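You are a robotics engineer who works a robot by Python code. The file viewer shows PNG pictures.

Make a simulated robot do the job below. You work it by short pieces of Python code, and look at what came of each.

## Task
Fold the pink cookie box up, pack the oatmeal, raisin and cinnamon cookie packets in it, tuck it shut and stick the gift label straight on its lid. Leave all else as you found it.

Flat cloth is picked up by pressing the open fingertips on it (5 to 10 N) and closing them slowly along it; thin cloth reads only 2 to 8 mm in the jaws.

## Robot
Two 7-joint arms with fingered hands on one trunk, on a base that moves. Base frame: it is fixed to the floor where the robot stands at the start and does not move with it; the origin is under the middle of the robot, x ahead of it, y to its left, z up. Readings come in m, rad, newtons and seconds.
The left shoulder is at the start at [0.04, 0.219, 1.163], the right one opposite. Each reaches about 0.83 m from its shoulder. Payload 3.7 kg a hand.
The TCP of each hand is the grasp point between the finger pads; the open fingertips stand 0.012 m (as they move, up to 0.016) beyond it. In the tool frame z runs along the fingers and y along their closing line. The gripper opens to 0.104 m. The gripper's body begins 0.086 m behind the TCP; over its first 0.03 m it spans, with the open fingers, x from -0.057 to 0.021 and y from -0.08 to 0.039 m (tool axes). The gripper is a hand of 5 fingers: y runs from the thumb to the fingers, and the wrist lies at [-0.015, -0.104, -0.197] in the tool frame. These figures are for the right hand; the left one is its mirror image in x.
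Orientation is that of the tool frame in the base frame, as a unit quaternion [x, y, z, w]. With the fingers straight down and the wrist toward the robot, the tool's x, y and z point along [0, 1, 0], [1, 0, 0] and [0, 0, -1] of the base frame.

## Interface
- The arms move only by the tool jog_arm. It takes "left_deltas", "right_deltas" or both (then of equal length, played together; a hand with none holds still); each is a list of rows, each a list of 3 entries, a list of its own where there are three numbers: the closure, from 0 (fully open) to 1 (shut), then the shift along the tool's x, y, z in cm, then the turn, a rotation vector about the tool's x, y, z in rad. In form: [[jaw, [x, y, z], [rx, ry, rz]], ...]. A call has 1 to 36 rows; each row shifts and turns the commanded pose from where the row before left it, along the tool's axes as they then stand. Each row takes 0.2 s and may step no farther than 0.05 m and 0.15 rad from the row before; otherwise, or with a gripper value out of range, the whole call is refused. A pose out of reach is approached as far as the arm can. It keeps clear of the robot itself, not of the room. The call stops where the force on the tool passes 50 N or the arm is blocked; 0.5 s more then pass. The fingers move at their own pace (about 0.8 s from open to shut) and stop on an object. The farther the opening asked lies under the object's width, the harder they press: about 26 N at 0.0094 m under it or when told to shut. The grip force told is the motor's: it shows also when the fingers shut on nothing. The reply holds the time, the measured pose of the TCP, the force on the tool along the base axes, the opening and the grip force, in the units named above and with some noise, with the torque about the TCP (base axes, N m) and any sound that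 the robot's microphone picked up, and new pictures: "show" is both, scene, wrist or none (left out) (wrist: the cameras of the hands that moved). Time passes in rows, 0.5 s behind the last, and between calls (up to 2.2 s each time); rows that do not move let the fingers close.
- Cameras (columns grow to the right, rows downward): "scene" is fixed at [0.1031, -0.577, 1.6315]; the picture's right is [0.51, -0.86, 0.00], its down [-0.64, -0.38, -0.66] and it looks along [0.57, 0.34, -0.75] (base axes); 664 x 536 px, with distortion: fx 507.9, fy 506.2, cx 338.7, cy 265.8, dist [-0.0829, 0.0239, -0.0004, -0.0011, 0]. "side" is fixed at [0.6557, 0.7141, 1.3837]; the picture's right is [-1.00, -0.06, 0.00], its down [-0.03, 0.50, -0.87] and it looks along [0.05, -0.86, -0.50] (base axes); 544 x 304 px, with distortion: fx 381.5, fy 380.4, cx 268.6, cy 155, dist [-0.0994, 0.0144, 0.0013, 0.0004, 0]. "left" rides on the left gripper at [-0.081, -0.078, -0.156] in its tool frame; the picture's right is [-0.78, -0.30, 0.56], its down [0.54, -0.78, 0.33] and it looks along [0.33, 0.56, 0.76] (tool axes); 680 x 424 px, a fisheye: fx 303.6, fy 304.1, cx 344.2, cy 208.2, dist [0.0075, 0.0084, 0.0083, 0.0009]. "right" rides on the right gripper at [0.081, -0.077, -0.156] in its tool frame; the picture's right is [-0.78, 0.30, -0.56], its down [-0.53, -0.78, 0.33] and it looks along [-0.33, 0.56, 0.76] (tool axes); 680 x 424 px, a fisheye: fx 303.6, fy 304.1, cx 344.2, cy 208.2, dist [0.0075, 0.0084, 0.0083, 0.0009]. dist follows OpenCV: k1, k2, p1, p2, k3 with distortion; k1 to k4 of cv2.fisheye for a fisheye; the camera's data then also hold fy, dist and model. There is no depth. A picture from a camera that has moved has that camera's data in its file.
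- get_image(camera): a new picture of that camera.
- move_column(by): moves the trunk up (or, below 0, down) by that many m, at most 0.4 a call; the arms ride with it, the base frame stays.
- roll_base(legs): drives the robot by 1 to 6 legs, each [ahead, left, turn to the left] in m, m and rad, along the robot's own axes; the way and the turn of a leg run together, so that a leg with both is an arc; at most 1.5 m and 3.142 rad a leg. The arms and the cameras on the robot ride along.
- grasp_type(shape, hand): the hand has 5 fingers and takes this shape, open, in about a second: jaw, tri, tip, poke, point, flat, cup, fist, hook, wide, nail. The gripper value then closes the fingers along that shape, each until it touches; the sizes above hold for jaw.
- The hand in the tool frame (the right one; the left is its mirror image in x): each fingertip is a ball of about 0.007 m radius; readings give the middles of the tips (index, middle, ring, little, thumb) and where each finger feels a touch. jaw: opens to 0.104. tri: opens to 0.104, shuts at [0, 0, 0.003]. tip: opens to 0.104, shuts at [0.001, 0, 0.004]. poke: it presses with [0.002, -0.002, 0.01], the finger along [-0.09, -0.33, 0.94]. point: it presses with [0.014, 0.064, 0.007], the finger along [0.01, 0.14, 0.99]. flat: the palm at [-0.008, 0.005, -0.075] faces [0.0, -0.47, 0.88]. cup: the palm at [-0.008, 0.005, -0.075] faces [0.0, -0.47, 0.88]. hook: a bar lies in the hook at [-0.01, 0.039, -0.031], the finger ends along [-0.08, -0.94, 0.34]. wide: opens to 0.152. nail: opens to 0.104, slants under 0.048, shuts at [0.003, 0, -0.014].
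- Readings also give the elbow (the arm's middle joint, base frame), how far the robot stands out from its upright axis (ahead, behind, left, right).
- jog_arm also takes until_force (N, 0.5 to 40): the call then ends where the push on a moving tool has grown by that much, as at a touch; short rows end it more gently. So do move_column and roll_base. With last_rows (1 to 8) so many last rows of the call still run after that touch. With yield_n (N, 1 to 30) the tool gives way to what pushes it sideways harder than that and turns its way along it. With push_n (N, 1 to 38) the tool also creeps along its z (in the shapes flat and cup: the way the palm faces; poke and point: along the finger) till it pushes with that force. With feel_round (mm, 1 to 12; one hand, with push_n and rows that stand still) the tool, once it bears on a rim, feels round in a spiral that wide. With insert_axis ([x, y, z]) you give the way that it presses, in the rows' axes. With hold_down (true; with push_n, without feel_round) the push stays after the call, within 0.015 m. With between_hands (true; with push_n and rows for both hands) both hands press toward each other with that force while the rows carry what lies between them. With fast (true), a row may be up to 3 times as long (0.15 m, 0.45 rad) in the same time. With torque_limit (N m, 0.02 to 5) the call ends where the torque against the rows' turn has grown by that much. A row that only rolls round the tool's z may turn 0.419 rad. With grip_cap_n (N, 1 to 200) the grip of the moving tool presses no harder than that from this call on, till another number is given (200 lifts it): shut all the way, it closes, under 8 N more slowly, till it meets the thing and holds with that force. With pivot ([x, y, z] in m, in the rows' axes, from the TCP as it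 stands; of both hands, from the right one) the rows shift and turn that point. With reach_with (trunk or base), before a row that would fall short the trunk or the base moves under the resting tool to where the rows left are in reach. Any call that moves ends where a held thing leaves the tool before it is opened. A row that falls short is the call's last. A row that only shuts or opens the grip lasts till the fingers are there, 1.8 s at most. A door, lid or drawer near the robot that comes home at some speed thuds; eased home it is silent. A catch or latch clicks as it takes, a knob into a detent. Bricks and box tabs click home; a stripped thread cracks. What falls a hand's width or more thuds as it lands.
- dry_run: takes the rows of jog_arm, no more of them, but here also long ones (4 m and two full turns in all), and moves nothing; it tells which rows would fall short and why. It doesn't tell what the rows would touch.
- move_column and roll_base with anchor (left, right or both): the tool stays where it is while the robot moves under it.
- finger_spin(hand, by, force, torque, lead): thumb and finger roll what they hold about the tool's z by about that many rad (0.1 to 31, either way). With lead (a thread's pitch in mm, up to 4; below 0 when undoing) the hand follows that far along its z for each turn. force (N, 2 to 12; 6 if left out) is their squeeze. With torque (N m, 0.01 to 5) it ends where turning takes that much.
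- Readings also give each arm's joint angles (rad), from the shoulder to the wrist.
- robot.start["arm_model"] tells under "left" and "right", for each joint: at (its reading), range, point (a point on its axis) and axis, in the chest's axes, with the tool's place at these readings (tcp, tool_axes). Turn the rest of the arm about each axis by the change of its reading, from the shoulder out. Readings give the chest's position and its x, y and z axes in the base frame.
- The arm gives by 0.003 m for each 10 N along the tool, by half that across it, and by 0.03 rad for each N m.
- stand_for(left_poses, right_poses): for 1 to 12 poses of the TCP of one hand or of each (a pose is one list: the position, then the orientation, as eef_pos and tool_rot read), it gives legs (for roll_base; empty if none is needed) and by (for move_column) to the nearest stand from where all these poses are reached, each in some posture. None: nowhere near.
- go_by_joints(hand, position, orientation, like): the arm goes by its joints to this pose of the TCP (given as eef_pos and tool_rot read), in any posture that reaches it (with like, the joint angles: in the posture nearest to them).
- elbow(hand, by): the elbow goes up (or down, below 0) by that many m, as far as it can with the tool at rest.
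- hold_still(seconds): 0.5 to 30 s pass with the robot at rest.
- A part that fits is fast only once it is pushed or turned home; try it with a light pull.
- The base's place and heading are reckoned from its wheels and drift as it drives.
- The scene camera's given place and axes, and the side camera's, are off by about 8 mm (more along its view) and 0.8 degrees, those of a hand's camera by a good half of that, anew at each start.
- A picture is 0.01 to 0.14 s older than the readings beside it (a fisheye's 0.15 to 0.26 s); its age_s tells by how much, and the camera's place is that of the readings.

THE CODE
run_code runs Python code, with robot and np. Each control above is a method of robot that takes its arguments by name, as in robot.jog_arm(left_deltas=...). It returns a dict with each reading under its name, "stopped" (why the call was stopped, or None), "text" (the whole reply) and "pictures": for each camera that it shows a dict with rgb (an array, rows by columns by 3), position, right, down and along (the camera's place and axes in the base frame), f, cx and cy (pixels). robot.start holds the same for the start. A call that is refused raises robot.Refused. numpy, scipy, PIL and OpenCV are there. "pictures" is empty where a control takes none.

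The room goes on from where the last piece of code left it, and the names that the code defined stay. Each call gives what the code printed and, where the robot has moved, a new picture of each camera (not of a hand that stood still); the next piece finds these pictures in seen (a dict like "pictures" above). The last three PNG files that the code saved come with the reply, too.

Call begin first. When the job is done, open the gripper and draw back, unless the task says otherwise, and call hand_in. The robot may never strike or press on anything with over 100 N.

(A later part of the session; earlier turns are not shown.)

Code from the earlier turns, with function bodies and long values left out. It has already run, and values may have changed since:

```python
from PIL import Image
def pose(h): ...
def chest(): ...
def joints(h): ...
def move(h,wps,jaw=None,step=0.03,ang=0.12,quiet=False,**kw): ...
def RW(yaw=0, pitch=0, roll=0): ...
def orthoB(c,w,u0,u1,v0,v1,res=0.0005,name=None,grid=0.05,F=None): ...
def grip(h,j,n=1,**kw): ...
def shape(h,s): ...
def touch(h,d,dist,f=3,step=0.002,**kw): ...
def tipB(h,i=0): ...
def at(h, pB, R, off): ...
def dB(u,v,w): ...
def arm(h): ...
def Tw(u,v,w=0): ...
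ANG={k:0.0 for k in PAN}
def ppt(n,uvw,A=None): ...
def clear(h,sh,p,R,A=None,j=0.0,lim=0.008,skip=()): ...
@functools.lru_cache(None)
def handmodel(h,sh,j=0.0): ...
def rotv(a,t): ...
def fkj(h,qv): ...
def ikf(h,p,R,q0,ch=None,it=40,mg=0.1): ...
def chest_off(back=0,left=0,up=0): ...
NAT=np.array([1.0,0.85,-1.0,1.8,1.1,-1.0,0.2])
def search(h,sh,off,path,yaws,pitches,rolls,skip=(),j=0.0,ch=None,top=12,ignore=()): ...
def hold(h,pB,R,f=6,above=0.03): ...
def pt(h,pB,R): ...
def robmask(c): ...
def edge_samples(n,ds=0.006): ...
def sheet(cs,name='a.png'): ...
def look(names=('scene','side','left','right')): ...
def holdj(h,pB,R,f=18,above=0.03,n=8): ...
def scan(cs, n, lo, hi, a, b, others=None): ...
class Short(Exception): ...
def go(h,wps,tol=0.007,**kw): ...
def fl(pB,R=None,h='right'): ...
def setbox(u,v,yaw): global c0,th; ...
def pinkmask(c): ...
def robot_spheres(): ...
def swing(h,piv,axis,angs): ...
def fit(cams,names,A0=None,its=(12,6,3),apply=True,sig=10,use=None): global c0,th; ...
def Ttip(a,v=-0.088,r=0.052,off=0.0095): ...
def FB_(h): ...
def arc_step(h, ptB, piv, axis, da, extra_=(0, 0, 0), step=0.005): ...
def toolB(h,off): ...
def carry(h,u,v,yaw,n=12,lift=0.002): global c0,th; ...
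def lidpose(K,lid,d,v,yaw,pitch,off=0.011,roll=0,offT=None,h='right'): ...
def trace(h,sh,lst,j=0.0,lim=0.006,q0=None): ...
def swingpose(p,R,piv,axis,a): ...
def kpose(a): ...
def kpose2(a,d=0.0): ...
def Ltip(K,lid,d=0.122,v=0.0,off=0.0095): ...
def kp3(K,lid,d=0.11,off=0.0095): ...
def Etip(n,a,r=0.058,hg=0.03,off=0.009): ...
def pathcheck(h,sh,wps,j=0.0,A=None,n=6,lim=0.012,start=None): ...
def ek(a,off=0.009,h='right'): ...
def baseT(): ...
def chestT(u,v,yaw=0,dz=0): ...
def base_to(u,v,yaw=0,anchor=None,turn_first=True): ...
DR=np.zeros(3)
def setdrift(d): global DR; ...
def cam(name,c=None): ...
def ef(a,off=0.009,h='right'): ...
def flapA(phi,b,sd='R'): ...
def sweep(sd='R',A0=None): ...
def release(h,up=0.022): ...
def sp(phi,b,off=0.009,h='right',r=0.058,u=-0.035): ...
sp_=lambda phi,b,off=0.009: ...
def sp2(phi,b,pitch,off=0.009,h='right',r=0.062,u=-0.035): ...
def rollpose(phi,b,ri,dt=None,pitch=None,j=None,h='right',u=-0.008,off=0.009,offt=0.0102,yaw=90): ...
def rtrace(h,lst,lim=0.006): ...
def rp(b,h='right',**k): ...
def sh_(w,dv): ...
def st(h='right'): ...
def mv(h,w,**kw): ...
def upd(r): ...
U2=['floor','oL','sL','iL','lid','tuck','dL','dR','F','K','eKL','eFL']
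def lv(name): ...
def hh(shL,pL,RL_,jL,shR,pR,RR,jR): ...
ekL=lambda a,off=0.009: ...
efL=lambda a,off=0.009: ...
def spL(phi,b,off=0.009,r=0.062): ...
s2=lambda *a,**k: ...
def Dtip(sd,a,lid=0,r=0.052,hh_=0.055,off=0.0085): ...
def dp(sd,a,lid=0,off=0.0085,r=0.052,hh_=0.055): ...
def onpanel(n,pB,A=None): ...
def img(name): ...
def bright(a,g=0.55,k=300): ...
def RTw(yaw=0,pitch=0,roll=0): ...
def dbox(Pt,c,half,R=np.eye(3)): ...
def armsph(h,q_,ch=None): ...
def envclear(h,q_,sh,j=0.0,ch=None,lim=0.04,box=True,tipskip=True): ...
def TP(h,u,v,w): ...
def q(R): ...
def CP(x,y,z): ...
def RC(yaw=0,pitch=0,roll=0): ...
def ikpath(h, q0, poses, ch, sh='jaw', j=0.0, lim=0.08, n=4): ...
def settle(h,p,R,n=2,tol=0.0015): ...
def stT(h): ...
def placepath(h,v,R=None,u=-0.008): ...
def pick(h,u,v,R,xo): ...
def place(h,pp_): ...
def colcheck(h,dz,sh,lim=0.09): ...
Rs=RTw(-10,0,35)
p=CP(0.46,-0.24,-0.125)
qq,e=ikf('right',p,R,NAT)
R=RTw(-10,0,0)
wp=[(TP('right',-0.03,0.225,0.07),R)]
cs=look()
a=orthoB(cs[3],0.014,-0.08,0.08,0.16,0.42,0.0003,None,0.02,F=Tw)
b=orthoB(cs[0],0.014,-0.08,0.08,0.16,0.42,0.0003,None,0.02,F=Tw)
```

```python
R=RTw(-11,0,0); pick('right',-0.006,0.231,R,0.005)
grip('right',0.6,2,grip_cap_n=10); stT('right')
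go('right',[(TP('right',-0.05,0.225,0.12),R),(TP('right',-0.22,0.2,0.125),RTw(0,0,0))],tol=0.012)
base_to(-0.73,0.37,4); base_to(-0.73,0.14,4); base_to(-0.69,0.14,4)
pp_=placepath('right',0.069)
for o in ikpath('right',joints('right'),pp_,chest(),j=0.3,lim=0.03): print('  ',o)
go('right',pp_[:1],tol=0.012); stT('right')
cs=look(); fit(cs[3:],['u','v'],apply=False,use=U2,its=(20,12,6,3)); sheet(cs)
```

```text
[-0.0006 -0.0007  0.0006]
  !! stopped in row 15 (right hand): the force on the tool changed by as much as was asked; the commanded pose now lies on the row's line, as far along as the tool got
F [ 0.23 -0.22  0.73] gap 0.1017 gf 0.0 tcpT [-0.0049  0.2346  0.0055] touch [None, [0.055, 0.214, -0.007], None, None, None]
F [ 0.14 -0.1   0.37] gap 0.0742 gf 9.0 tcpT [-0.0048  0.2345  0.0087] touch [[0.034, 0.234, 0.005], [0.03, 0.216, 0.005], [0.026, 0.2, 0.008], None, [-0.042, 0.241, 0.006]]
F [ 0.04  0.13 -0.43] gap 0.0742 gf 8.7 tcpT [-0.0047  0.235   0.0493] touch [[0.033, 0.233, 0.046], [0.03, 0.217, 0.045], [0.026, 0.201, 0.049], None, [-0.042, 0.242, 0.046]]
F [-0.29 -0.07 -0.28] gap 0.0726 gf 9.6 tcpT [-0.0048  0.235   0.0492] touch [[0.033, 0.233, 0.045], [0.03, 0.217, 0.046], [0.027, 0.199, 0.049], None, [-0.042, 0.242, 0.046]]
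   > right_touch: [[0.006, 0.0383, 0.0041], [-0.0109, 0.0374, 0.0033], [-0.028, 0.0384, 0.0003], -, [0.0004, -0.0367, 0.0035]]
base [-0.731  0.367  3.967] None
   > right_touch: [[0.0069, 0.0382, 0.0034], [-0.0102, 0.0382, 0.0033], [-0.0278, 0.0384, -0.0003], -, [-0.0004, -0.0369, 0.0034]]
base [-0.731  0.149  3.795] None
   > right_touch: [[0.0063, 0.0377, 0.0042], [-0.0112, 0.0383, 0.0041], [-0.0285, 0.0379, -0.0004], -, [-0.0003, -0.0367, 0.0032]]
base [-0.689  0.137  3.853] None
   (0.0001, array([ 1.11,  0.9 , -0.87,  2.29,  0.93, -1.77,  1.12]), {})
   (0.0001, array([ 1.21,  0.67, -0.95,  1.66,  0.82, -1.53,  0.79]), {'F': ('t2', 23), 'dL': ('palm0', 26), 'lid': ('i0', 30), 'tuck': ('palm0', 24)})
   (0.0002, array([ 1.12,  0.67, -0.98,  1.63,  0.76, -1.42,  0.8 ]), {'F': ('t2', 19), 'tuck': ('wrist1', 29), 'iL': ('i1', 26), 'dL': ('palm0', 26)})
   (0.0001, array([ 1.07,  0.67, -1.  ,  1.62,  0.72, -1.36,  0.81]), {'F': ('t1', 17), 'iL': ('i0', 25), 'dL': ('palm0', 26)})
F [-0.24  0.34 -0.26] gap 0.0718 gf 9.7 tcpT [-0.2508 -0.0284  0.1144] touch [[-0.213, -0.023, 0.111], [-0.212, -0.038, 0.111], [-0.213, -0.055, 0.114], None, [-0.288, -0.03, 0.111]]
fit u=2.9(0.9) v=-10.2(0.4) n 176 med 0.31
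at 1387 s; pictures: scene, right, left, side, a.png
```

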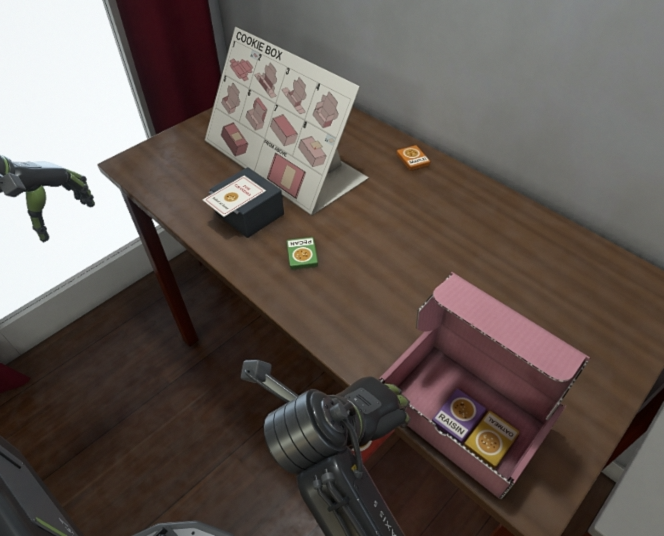

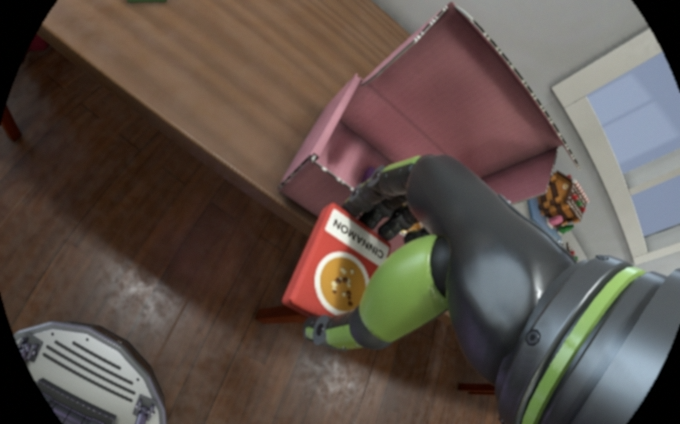

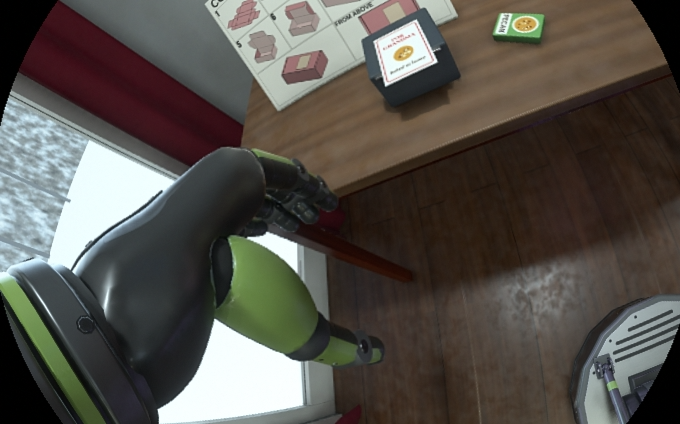

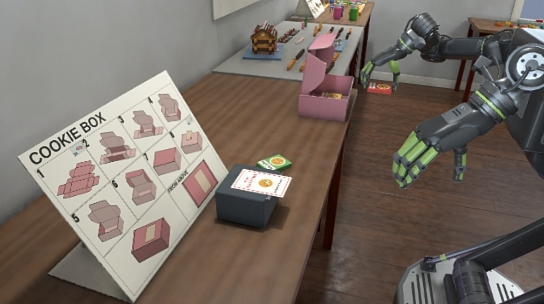

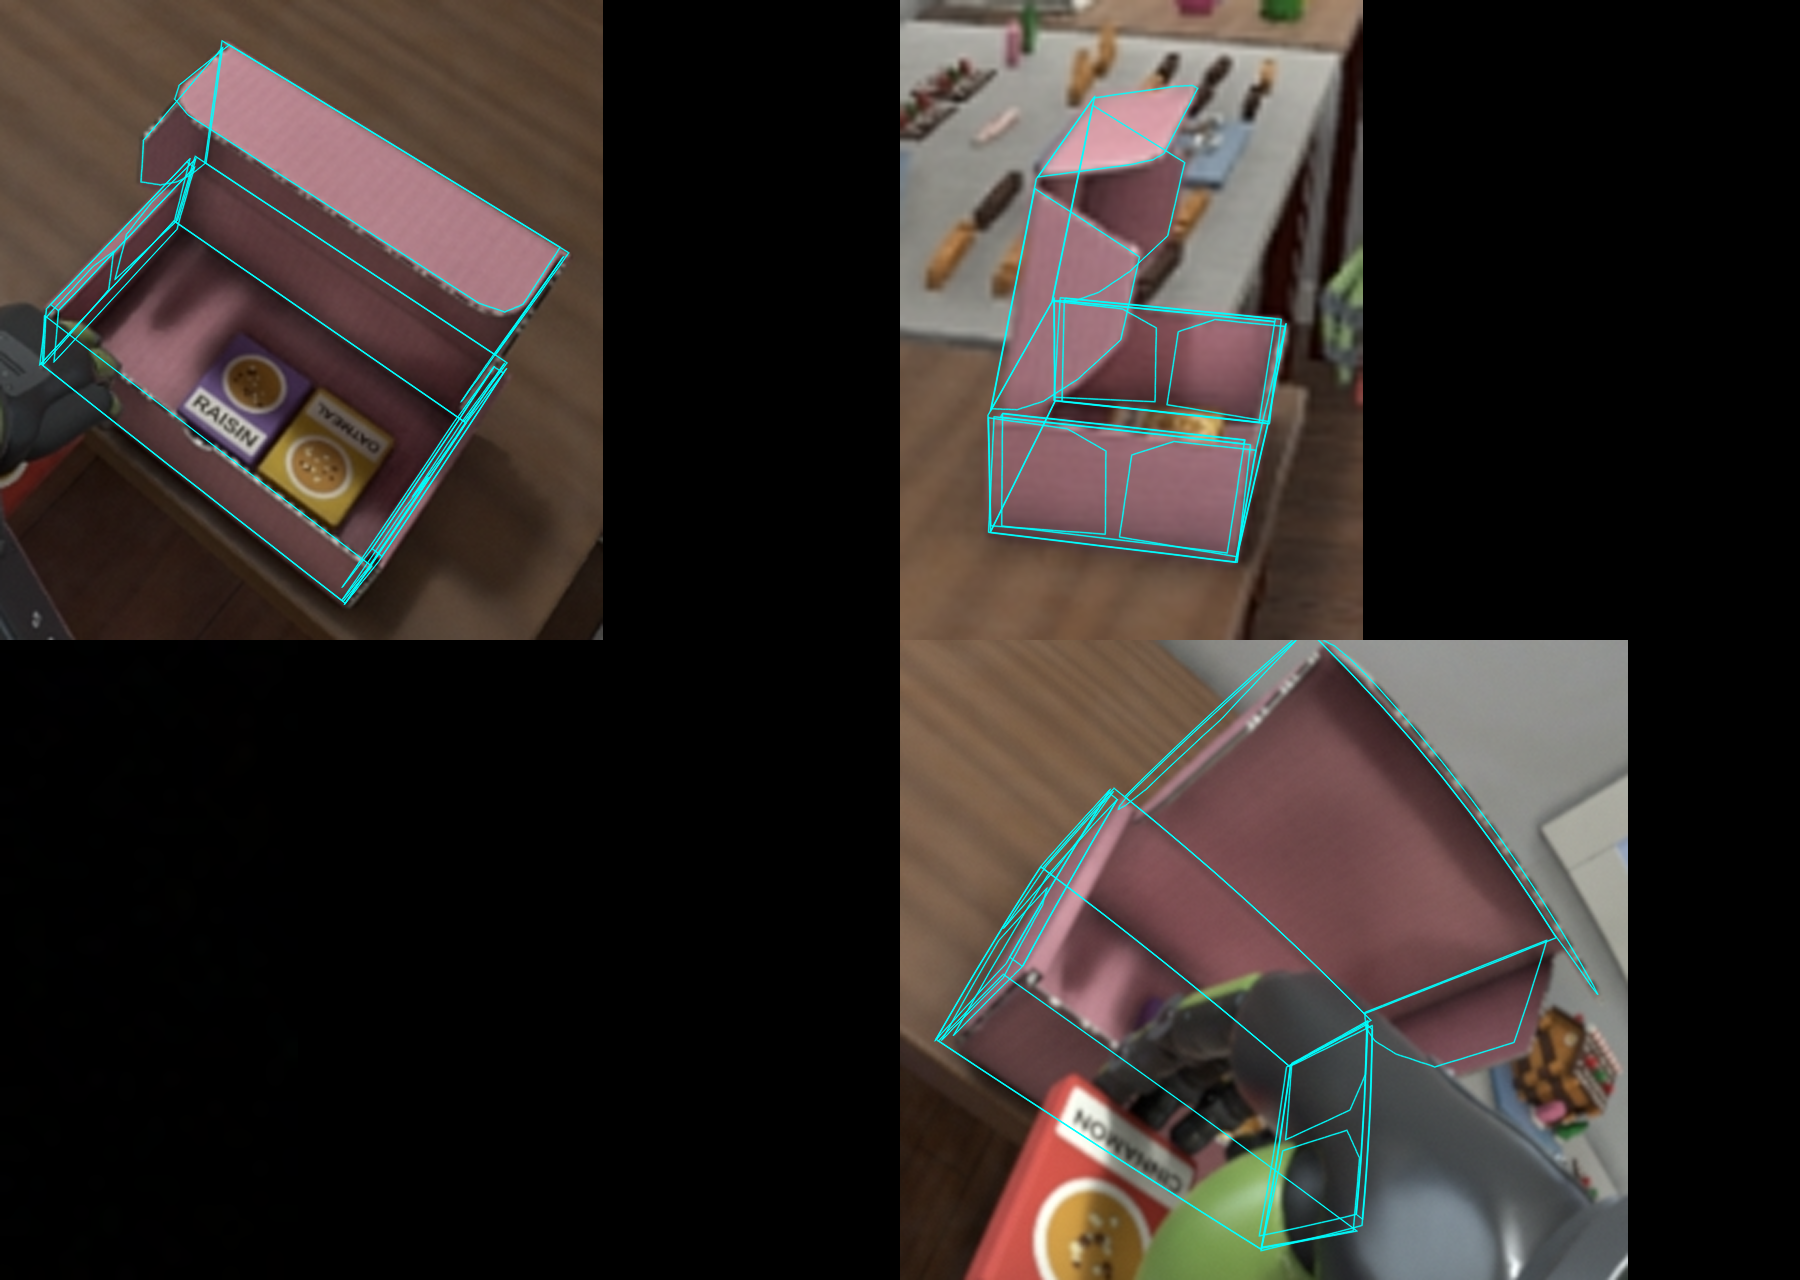

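```python
setdrift(DR+dB(0.003,-0.0102,0))
pp_=placepath('right',0.067); go('right',pp_[:2],tol=0.01,step=0.025)
cs=look(); fit(cs[3:],['u','v'],apply=False,use=U2); orthoB(cs[3],0.016,-0.1,0.1,-0.14,0.14,0.0003,'c.png',0.02)
pp_[3]=(pp_[3][0]-[0,0,0.003],pp_[3][1])
place('right',pp_)
cs=look(); fit(cs[:2],['u','v','yaw','lid'],use=U2)
orthoB(cs[0],0.016,-0.1,0.1,-0.14,0.14,0.0003,'b.png',0.02)
```

```text
fit u=3.6(0.4) v=-0.1(0.3) n 201 med 0.54
[ 0.0006 -0.0017  0.0001]
F [ 0.  -0.1 -0.6] gap 0.0724 gf 10.5 tcp [-0.0076  0.0653  0.019 ] touch [[0.03, 0.072, 0.015], [0.031, 0.054, 0.015], [0.031, 0.037, 0.019], None, [-0.045, 0.066, 0.016]]
  !! stopped in row 6 (right hand): the force on the tool changed by as much as was asked; the commanded pose now lies on the row's line, as far along as the tool got
F [0.1 0.2 0.4] gap 0.0721 gf 10.0 tcp [-0.0075  0.0661  0.0124] touch [[0.03, 0.072, 0.008], [0.03, 0.054, 0.008], [0.03, 0.04, 0.012], None, [-0.046, 0.066, 0.009]]
F [ 0.5 -0.1 -0.1] gap 0.0875 gf 0.1 tcp [-0.0089  0.0659  0.0126] touch []
fit u=-0.8(0.2) v=-0.0(0.2) yaw=-0.2(0.1) lid=11.5(0.1) n 669 med 0.44
box in table frame [-0.0789 -0.0914  0.    ] 1.73
at 1403 s; pictures: scene, right, side, c.png, b.png
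```

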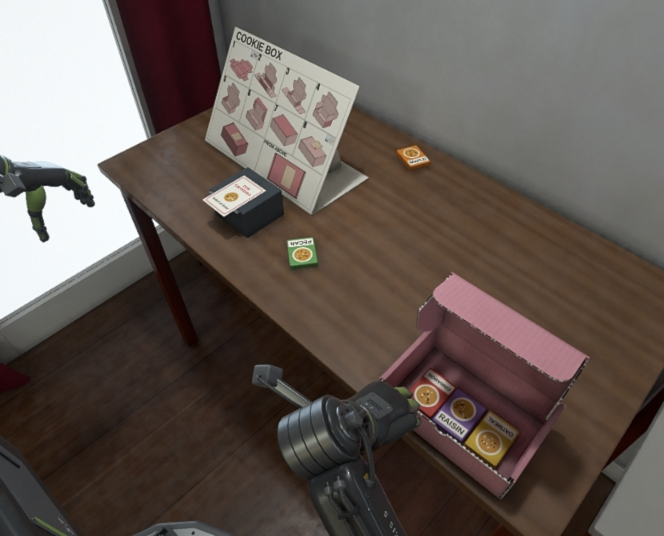

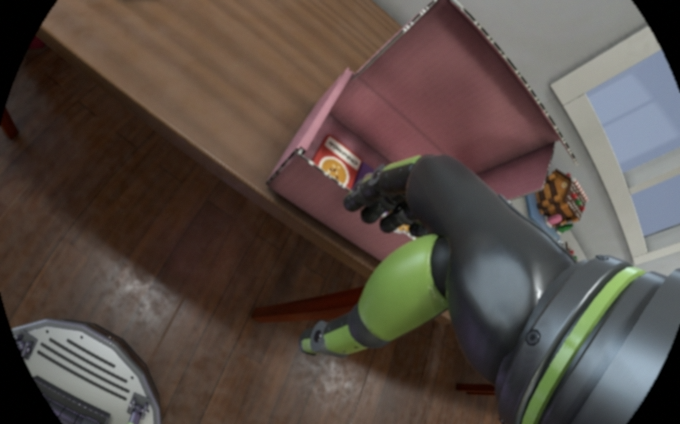

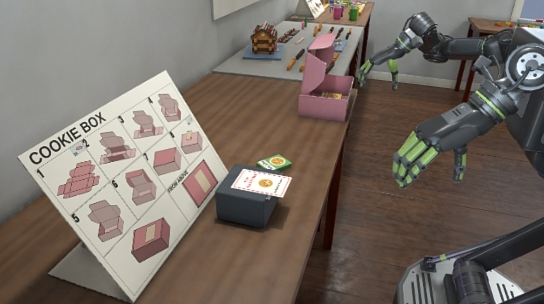

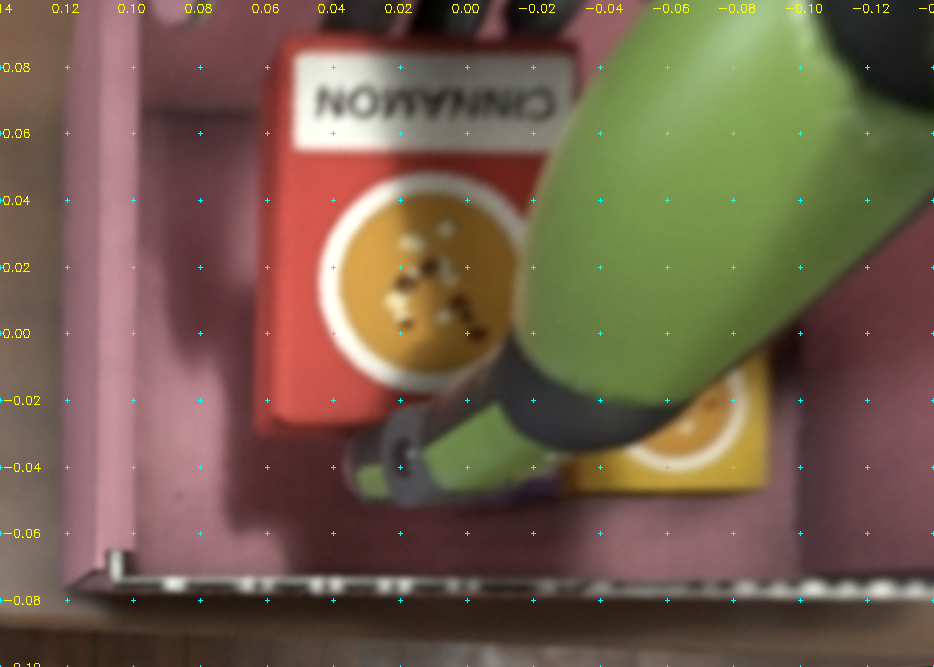

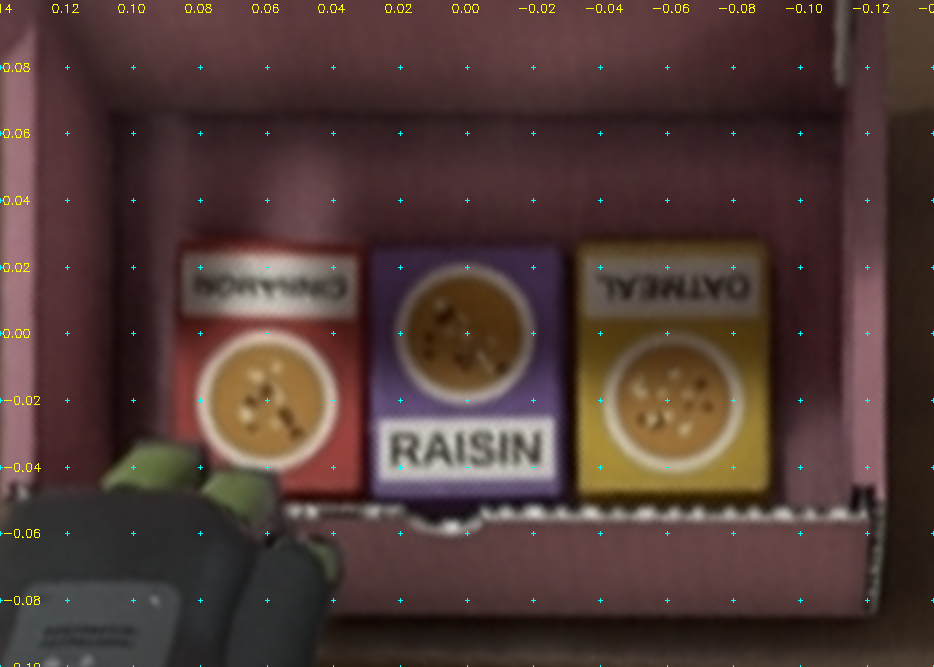

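```python
def thumbpose(lid,t,s,pitch,j=0.4,v=-0.04,yaw=0,off=0.0085):
    A=dict(ANG);A['lid']=lid;A['tuck']=t
    pB=ppt('tuck',(0.303+s,v,-off),A); R=RW(yaw,pitch,0)
    return (at('left',pB,R,(0,-(0.007+0.052*(1-j)),0.003)),R),A,pB
CL=[(11.5,70,0.052,22),(15,84,0.050,25),(24,96,0.048,28),(38,100,0.046,30),(52,101,0.044,30),(62,101,0.043,28),(67,101,0.042,25),(72,99,0.042,20)]
for lid,t,s_,pi in CL:
    w,A,pB=thumbpose(lid,t,s_,pi)
    print(lid,t,pB.round(3),'tip',ppt('tuck',(0.375,0,0),A).round(4),clear('left','jaw',*w,A,j=0.4,lim=0.02,skip=('t2',)))
res=[]
for y in (60,70,80,90):
  for pi in (10,25,40):
    for ro in (10,20,30):
        R=RW(y,pi,ro); w=pt('right',(0.089,-0.055,0.045),R)
        c=clear('right','point',*w,lim=0.03,skip=('i2',)); res.append((min([v[1] for v in c.values()]+[30]),(y,pi,ro),c))
res.sort(key=lambda a:-a[0])
for x in res[:16]: print(x)
```

```text
11.5 70 [ 0.013 -0.04   0.244] tip [-0.0084  0.      0.2397] {'tuck': ('t1', 14)}
15 84 [ 0.002 -0.04   0.227] tip [-0.0187  0.      0.2163] {'tuck': ('t1', 17)}
24 96 [-0.016 -0.04   0.203] tip [-0.0339  0.      0.1847] {'lid': ('l2', 19), 'tuck': ('l2', 19)}
38 100 [-0.04  -0.04   0.174] tip [-0.0529  0.      0.1498] {'lid': ('l2', 11), 'tuck': ('l2', 12)}
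52 101 [-0.058 -0.04   0.143] tip [-0.0652  0.      0.1144] {'lid': ('l2', 12), 'tuck': ('l2', 15)}
62 101 [-0.067 -0.04   0.118] tip [-0.0693  0.      0.0883] {'lid': ('l2', 9), 'tuck': ('t1', 17)}
67 101 [-0.07  -0.04   0.106] tip [-0.0697  0.      0.075 ] {'lid': ('l2', 7), 'tuck': ('t1', 15)}
72 99 [-0.073 -0.04   0.093] tip [-0.0713  0.      0.0623] {'lid': ('i2', 0), 'tuck': ('t1', 13)}
(6, (90, 10, 30), {'K': ('i1', 6), 'lid': ('t2', 13), 'eKR': ('t1', 11), 'oR': ('t1', 15), 'sR': ('t1', 21), 'iR': ('t1', 17), 'dR': ('t1', 14)})
(6, (90, 25, 30), {'K': ('i1', 6), 'lid': ('i1', 17), 'eKR': ('t1', 11), 'oR': ('t1', 14), 'sR': ('t2', 30), 'iR': ('t1', 17), 'dR': ('t2', 24), 'table': ('l1', 19)})
(4, (90, 25, 20), {'K': ('t1', 4), 'lid': ('i0', 12), 'eKR': ('t1', 6), 'oR': ('t1', 9), 'sR': ('t1', 25), 'iR': ('t1', 12), 'dR': ('t2', 21), 'table': ('l1', 30)})
(4, (90, 40, 20), {'K': ('i1', 4), 'lid': ('i0', 16), 'eKR': ('t1', 7), 'oR': ('t1', 9), 'sR': ('i0', 28), 'iR': ('t1', 13), 'dR': ('i0', 20), 'table': ('l1', 10)})
(3, (90, 10, 20), {'K': ('t1', 3), 'lid': ('t1', 7), 'eKR': ('t1', 6), 'oR': ('t1', 10), 'sR': ('t1', 15), 'iR': ('t1', 12), 'dR': ('t1', 9)})
(1, (90, 40, 30), {'K': ('i1', 6), 'lid': ('i1', 21), 'eKR': ('t1', 13), 'oR': ('t1', 14), 'iR': ('t1', 17), 'dR': ('i0', 29), 'table': ('l1', 1)})
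(0, (80, 40, 30), {'floor': ('t1', 28), 'K': ('t1', 0), 'lid': ('i0', 17), 'eKR': ('t1', 2), 'oR': ('t1', 4), 'sR': ('i0', 29), 'iR': ('t1', 8), 'dR': ('i0', 21), 'table': ('l1', 1)})
(0, (90, 40, 10), {'floor': ('t1', 29), 'K': ('t1', 0), 'lid': ('i0', 9), 'eKR': ('t1', 2), 'oR': ('t1', 4), 'sR': ('i0', 19), 'iR': ('t1', 8), 'dR': ('i0', 11), 'table': ('l1', 19)})
(-1, (80, 25, 30), {'K': ('t1', -1), 'lid': ('i0', 14), 'eKR': ('t1', 1), 'oR': ('t1', 4), 'sR': ('t1', 23), 'iR': ('t1', 7), 'dR': ('t2', 20), 'table': ('l1', 19)})
(-1, (90, 25, 10), {'K': ('t1', -1), 'lid': ('i0', 6), 'eKR': ('t1', 0), 'oR': ('t1', 3), 'sR': ('t1', 20), 'iR': ('t1', 7), 'dR': ('i0', 13)})
(-2, (80, 10, 30), {'K': ('t1', -2), 'lid': ('t1', 6), 'eKR': ('t1', 2), 'oR': ('t1', 5), 'sR': ('t1', 12), 'iR': ('t1', 8), 'dR': ('t1', 7)})
(-2, (90, 10, 10), {'K': ('t1', -2), 'lid': ('t1', 3), 'eKR': ('t1', 0), 'oR': ('t1', 4), 'sR': ('t1', 9), 'iR': ('t1', 7), 'dR': ('t1', 4)})
(-5, (80, 40, 20), {'floor': ('t1', 27), 'K': ('t1', -5), 'lid': ('i0', 10), 'eKR': ('t1', -3), 'oR': ('t1', -2), 'sR': ('i0', 19), 'iR': ('t1', 4), 'dR': ('i0', 12), 'table': ('l1', 10)})
(-6, (80, 10, 20), {'K': ('t1', -6), 'lid': ('t1', 2), 'eKR': ('t1', -5), 'oR': ('t1', -1), 'sR': ('t1', 5), 'iR': ('t1', 3), 'dR': ('t1', 3)})
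(-6, (80, 25, 20), {'K': ('t1', -6), 'lid': ('i0', 8), 'eKR': ('t1', -4), 'oR': ('t1', -2), 'sR': ('t1', 18), 'iR': ('t1', 3), 'dR': ('i0', 14), 'table': ('l1', 30)})
(-9, (60, 25, 10), {'K': ('i0', -9), 'lid': ('i0', -8), 'eKR': ('t1', -8), 'oR': ('t1', -9), 'sR': ('i0', 6), 'iR': ('t1', -8), 'dR': ('i0', -8)})
at 1403 s; pictures: none, as the robot has not moved
```

```python
RB=RW(88,22,28)
wB=pt('right',(0.089,-0.055,0.048),RB); wBpre=pt('right',(0.115,-0.2,0.10),RB)
print(clear('right','point',*wB,lim=0.02))
res=[]
for dz in (-0.04,0.03):
 for bu in (-0.50,-0.55,-0.60):
  for bv in (-0.1,-0.2,-0.3):
   for by in (15,25,35):
    ch=chestT(bu,bv,by,dz)
    qr,e=ikf('right',*wB,[1.1,0.8,-0.6,1.0,1.9,-1.5,-0.9],ch); qr2,e2=ikf('right',*wBpre,qr,ch)
    if max(e,e2)>0.002: continue
    for yaw in (0,-15):
        ql=NAT; em=0; Q_=[]
        for lid,t,s_,pi in CL[::2]+[CL[-1]]:
            w,A,pB=thumbpose(lid,t,s_,pi,yaw=yaw); ql,e=ikf('left',*w,ql,ch); em=max(em,e); Q_.append(ql)
        Q_=np.array(Q_)
        if em<0.002: res.append((round(min(qr[3]-0.1,2.5-Q_[:,3].max(),2.0-abs(Q_[:,5]).max()+0.2,2.0-abs(qr[5])+0.2),2),dz,bu,bv,by,yaw,qr.round(2),Q_[0].round(2),Q_[-1].round(2)))
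res.sort(key=lambda a:-a[0])
for x in res[:10]: print(x)
```

```text
{'K': ('i2', 0), 'lid': ('t2', 13), 'eKR': ('t1', 8), 'oR': ('t1', 11), 'iR': ('t1', 14), 'dR': ('t1', 18)}
(np.float64(0.6), -0.04, -0.55, -0.2, 35, 0, array([ 0.76,  0.97, -0.48,  1.1 ,  2.15, -1.58, -0.94]), array([ 1.64, -0.3 , -1.06,  1.35,  0.66, -1.46,  0.89]), array([ 1.33, -0.12, -1.32,  1.86,  0.46, -1.56,  1.17]))
(np.float64(0.59), 0.03, -0.55, -0.2, 35, 0, array([ 0.7 ,  0.9 , -0.51,  0.97,  2.13, -1.56, -1.11]), array([ 1.46, -0.27, -1.13,  1.45,  0.53, -1.43,  0.93]), array([ 1.16, -0.09, -1.42,  1.85,  0.28, -1.49,  1.17]))
(np.float64(0.58), -0.04, -0.55, -0.2, 35, -15, array([ 0.76,  0.97, -0.48,  1.1 ,  2.15, -1.58, -0.94]), array([ 1.61, -0.24, -1.03,  1.36,  0.84, -1.28,  0.65]), array([ 1.3 , -0.04, -1.27,  1.87,  0.58, -1.34,  0.93]))
(np.float64(0.57), 0.03, -0.55, -0.2, 35, -15, array([ 0.7 ,  0.9 , -0.51,  0.97,  2.13, -1.56, -1.11]), array([ 1.44, -0.2 , -1.11,  1.46,  0.71, -1.23,  0.69]), array([ 1.13, -0.01, -1.36,  1.86,  0.41, -1.25,  0.92]))
(np.float64(0.54), 0.03, -0.5, -0.1, 35, -15, array([ 0.28,  1.2 , -0.35,  1.22,  2.38, -1.51, -1.23]), array([ 1.8 , -0.3 , -1.43,  1.54,  0.87, -1.15,  1.19]), array([ 1.59, -0.27, -1.74,  1.89,  0.52, -1.27,  1.58]))
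(np.float64(0.53), -0.04, -0.55, -0.3, 35, -15, array([ 0.9 ,  0.78, -0.57,  1.05,  2.03, -1.48, -0.85]), array([ 1.57, -0.02, -0.99,  1.41,  0.96, -1.24,  0.49]), array([ 1.24,  0.21, -1.16,  1.93,  0.71, -1.23,  0.73]))
(np.float64(0.53), 0.03, -0.55, -0.3, 35, -15, array([ 0.84,  0.72, -0.59,  0.92,  2.02, -1.46, -1.02]), array([ 1.42,  0.02, -1.05,  1.51,  0.85, -1.17,  0.53]), array([ 1.09,  0.24, -1.23,  1.92,  0.56, -1.13,  0.72]))
(np.float64(0.51), -0.04, -0.55, -0.3, 35, 0, array([ 0.9 ,  0.78, -0.57,  1.05,  2.03, -1.48, -0.85]), array([ 1.59, -0.07, -1.02,  1.44,  0.75, -1.39,  0.76]), array([ 1.28,  0.15, -1.22,  1.95,  0.53, -1.45,  1.01]))
(np.float64(0.5), 0.03, -0.55, -0.3, 35, 0, array([ 0.84,  0.72, -0.59,  0.92,  2.02, -1.46, -1.02]), array([ 1.43, -0.03, -1.09,  1.54,  0.63, -1.35,  0.81]), array([ 1.12,  0.18, -1.29,  1.94,  0.36, -1.35,  1.01]))
(np.float64(0.48), -0.04, -0.55, -0.2, 25, 0, array([ 1.01,  0.69, -0.62,  0.87,  2.02, -1.66, -0.98]), array([ 1.61, -0.12, -1.05,  1.51,  0.64, -1.58,  0.96]), array([ 1.32,  0.03, -1.29,  1.98,  0.44, -1.69,  1.23]))
at 1403 s; pictures: none, as the robot has not moved
```

```python
BP=(-0.555,-0.29,30)
base_to(-0.88,0.137,3.85)
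go('left',[(CP(0.46,0.25,-0.06),RC(-10,10,0))],tol=0.015)
base_to(-0.88,-0.29,3.85); base_to(-0.88,-0.29,30)
chF=chestT(*BP); cp,cR=chest()
def rel(w): return (cp+cR@chF[1].T@(w[0]-chF[0]),cR@chF[1].T@w[1])
shape('right','point'); grip('left',0.4)
w0,A,pB=thumbpose(11.5,70,0.052,22,yaw=-12); wLpre=(w0[0]+dB(-0.03,0,0.035),w0[1])
wBpre=pt('right',(0.11,-0.21,0.11),RB)
wr=[(CP(0.46,-0.36,-0.13),RC(30,10,15)),rel(wBpre)]
for o in ikpath('right',joints('right'),wr,chest(),'point',lim=0.08): print(o)
for o in ikpath('left',joints('left'),[rel(wLpre)],chest(),'jaw',0.4,lim=0.08): print(o)
print(hh('jaw',*rel(wLpre),0.4,'point',*rel(wBpre),0))
```

```text
base [-0.876  0.137  4.082] None
base [-0.879 -0.284  3.91 ] None
base [-0.878 -0.291 30.151] None
(0.0001, array([ 0.75,  1.4 , -0.53,  1.71,  1.96, -1.09, -0.29]), {})
(0.0002, array([ 1.05,  0.86, -0.62,  0.72,  2.09, -1.81, -1.09]), {})
(0.0, array([ 1.63,  0.17, -1.12,  1.65,  0.96, -1.27,  0.76]), {})
(237, 'i2', 'i1')
at 1415 s; pictures: scene, right, left, side
```

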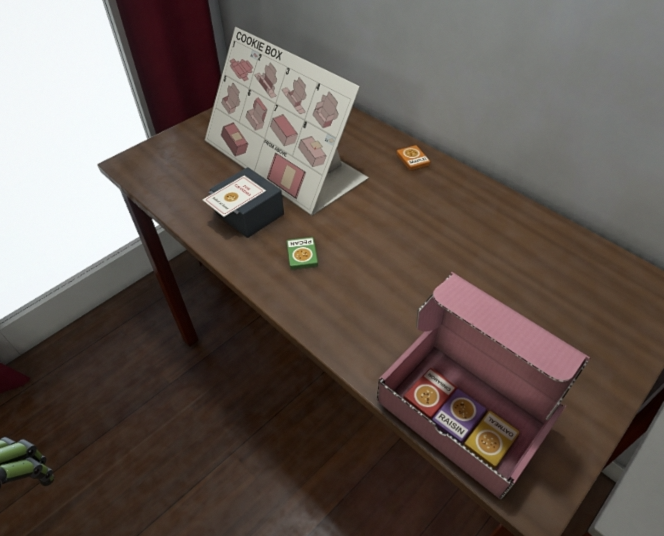

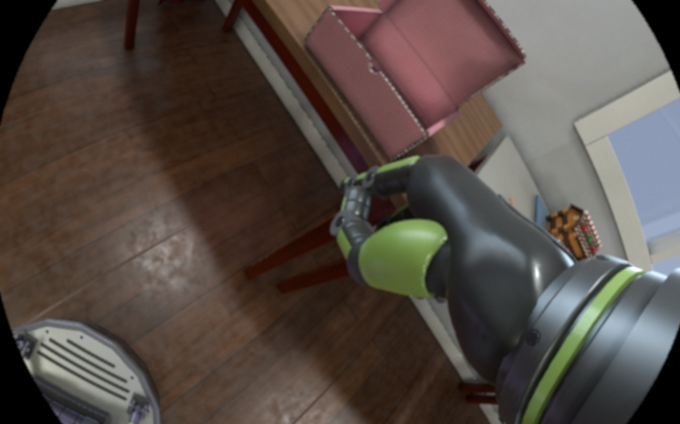

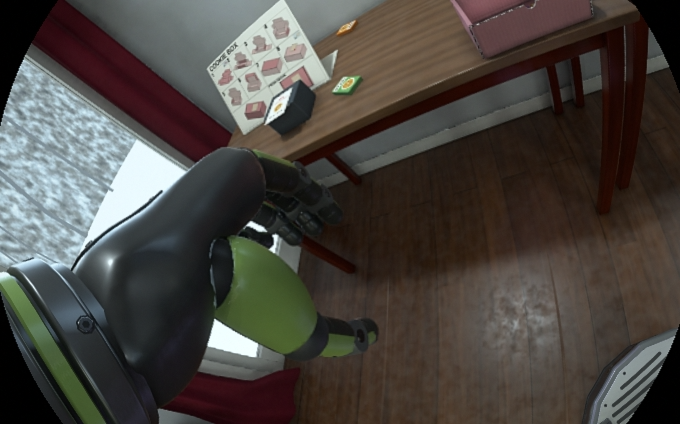

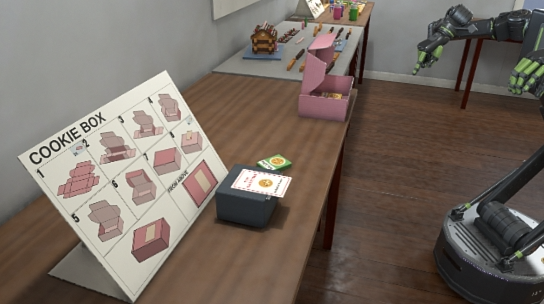

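```python
go('right',wr,tol=0.015); go('left',[rel(wLpre)],tol=0.015); arm('right'); arm('left')
for bu in (-0.75,-0.65,-0.555):
    ch=chestT(bu,-0.29,30); print(envclear('right',joints('right'),'point',0,ch,0.06),envclear('left',joints('left'),'jaw',0.4,ch,0.06))
base_to(-0.66,-0.29,30); base_to(*BP)
cs=look(); fit(cs[:2],['u','v','yaw','lid'],use=U2); fit(cs[3:],['u','v'],apply=False,use=U2,its=(20,12,6,3)); fit(cs[2:3],['u','v'],apply=False,use=U2,its=(20,12,6,3)); sheet(cs)
```

```text
right q [ 1.037  0.876 -0.593  0.777  2.086 -1.803 -1.047] elbowB [-0.385 -0.466  0.178] wristB [-0.095 -0.426  0.2  ]
left q [ 1.651  0.182 -1.107  1.667  0.981 -1.281  0.764] elbowB [-0.618  0.221  0.306] wristB [-0.468  0.006  0.439]
{} {}
{} {}
{} {'tuck': ('t2', 36)}
base [-0.664 -0.29  29.979] None
base [-0.561 -0.289 30.266] None
fit u=1.0(0.2) v=-0.1(0.5) yaw=0.3(0.1) lid=12.3(0.3) n 427 med 0.38
box in table frame [-0.0778 -0.0915  0.    ] 2.06
fit u=4.9(0.4) v=6.5(1.0) n 315 med 0.29
fit u=1.5(0.6) v=14.6(0.4) n 139 med 0.32
at 1427 s; pictures: scene, right, left, side, a.png
```

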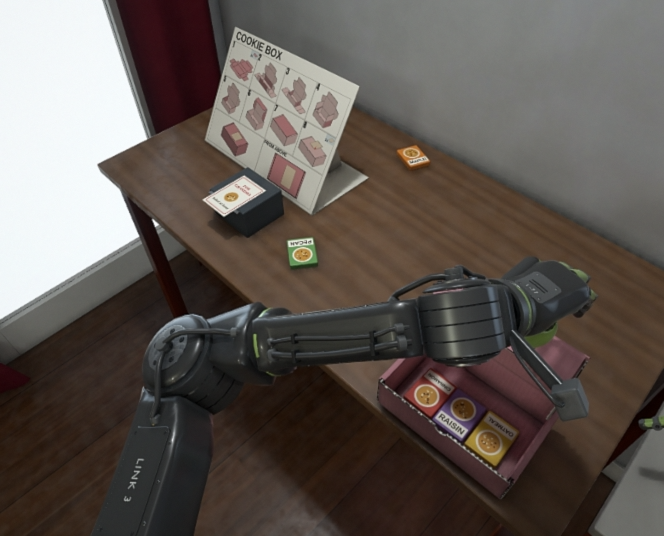

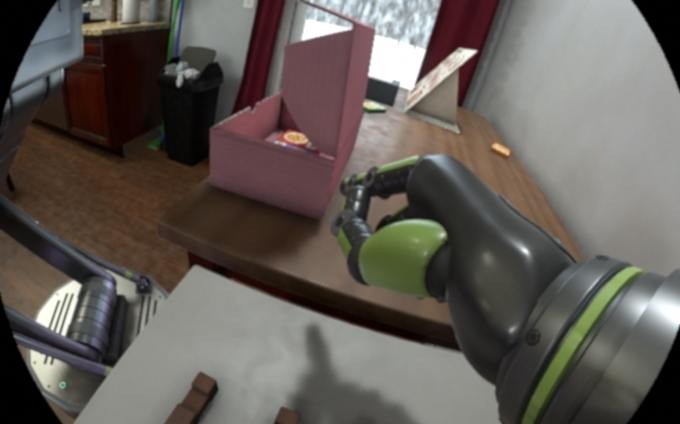

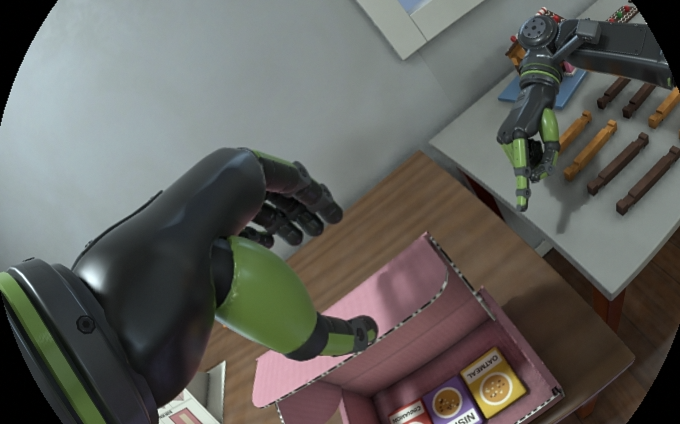

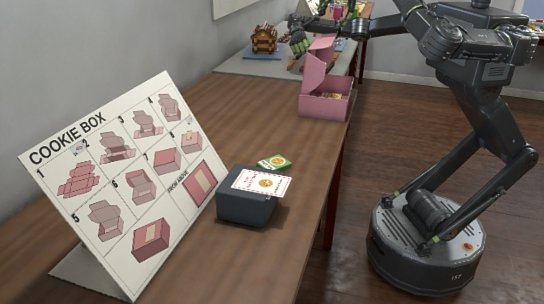

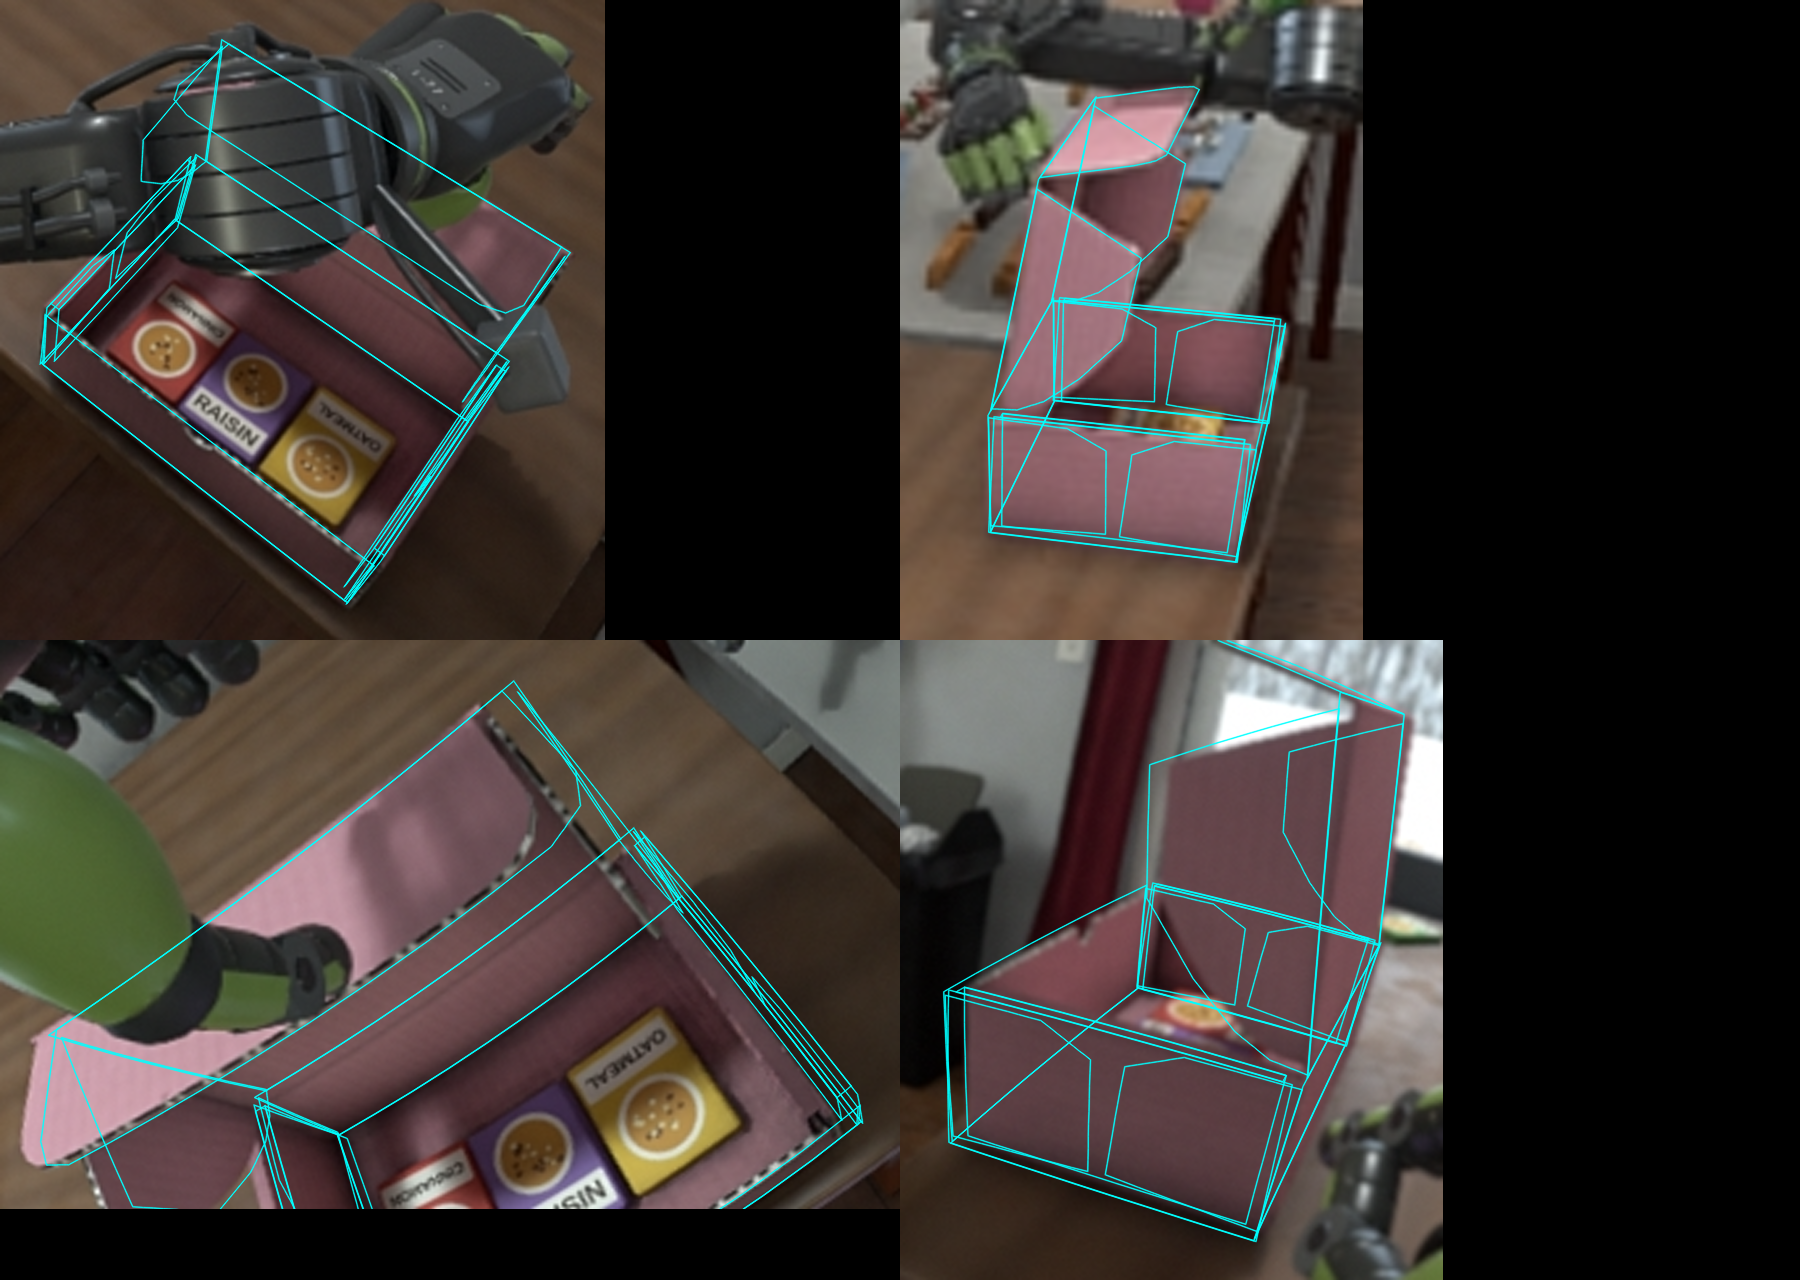

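```python
setdrift(DR+dB(0.0035,0.013,0))
cs=look(); fit(cs[3:],['u','v'],apply=False,use=U2); fit(cs[2:3],['u','v'],apply=False,use=U2)
wB1=pt('right',(0.108,-0.06,0.052),RB); wB=pt('right',(0.0915,-0.055,0.048),RB)
pathcheck('right','point',[wB1,wB],lim=0.015)
go('right',[wB1],tol=0.012); print(settle('right',*wB1)); go('right',[wB],step=0.005); print(settle('right',*wB),tipB('right',0).round(4)); st('right')
w0,A,pB=thumbpose(11.8,70,0.052,22,yaw=-12,off=0.018); go('left',[w0],tol=0.012); print(settle('left',*w0),tipB('left',4).round(4),pB.round(4))
cs=look(); fit(cs,['u','v','lid','tuck'],apply=False,use=U2); sheet(cs)
```

```text
fit u=1.7(0.4) v=-6.6(1.0) n 330 med 0.31
fit u=-1.6(0.5) v=1.9(0.5) n 137 med 0.31
 seg 0 {} ik 0.0002 [ 1.12  0.52 -0.69  0.55  1.96 -1.59 -1.11]
 seg 1 {'K': ('i2', 3), 'eKR': ('t1', 10), 'oR': ('t1', 13)} ik 0.0003 [ 1.04  0.57 -0.67  0.73  1.98 -1.53 -1.03]
[-0.0001 -0.0002 -0.0003]
[-0.0013  0.0004  0.0005] [ 0.0902 -0.0563  0.0465]
F [ 0.1 -0.1  0.3] gap 0.0 gf 0.0 tcp [ 0.1011 -0.1107  0.0212] touch []
[-0.0011 -0.0005 -0.0002] [ 0.0127 -0.0398  0.2524] [ 0.014  -0.04    0.2527]
fit u=0.4(0.2) v=-2.3(0.5) lid=12.8(0.2) tuck=66.6(2.3) n 637 med 0.42
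at 1435 s; pictures: scene, right, left, side, a.png
```

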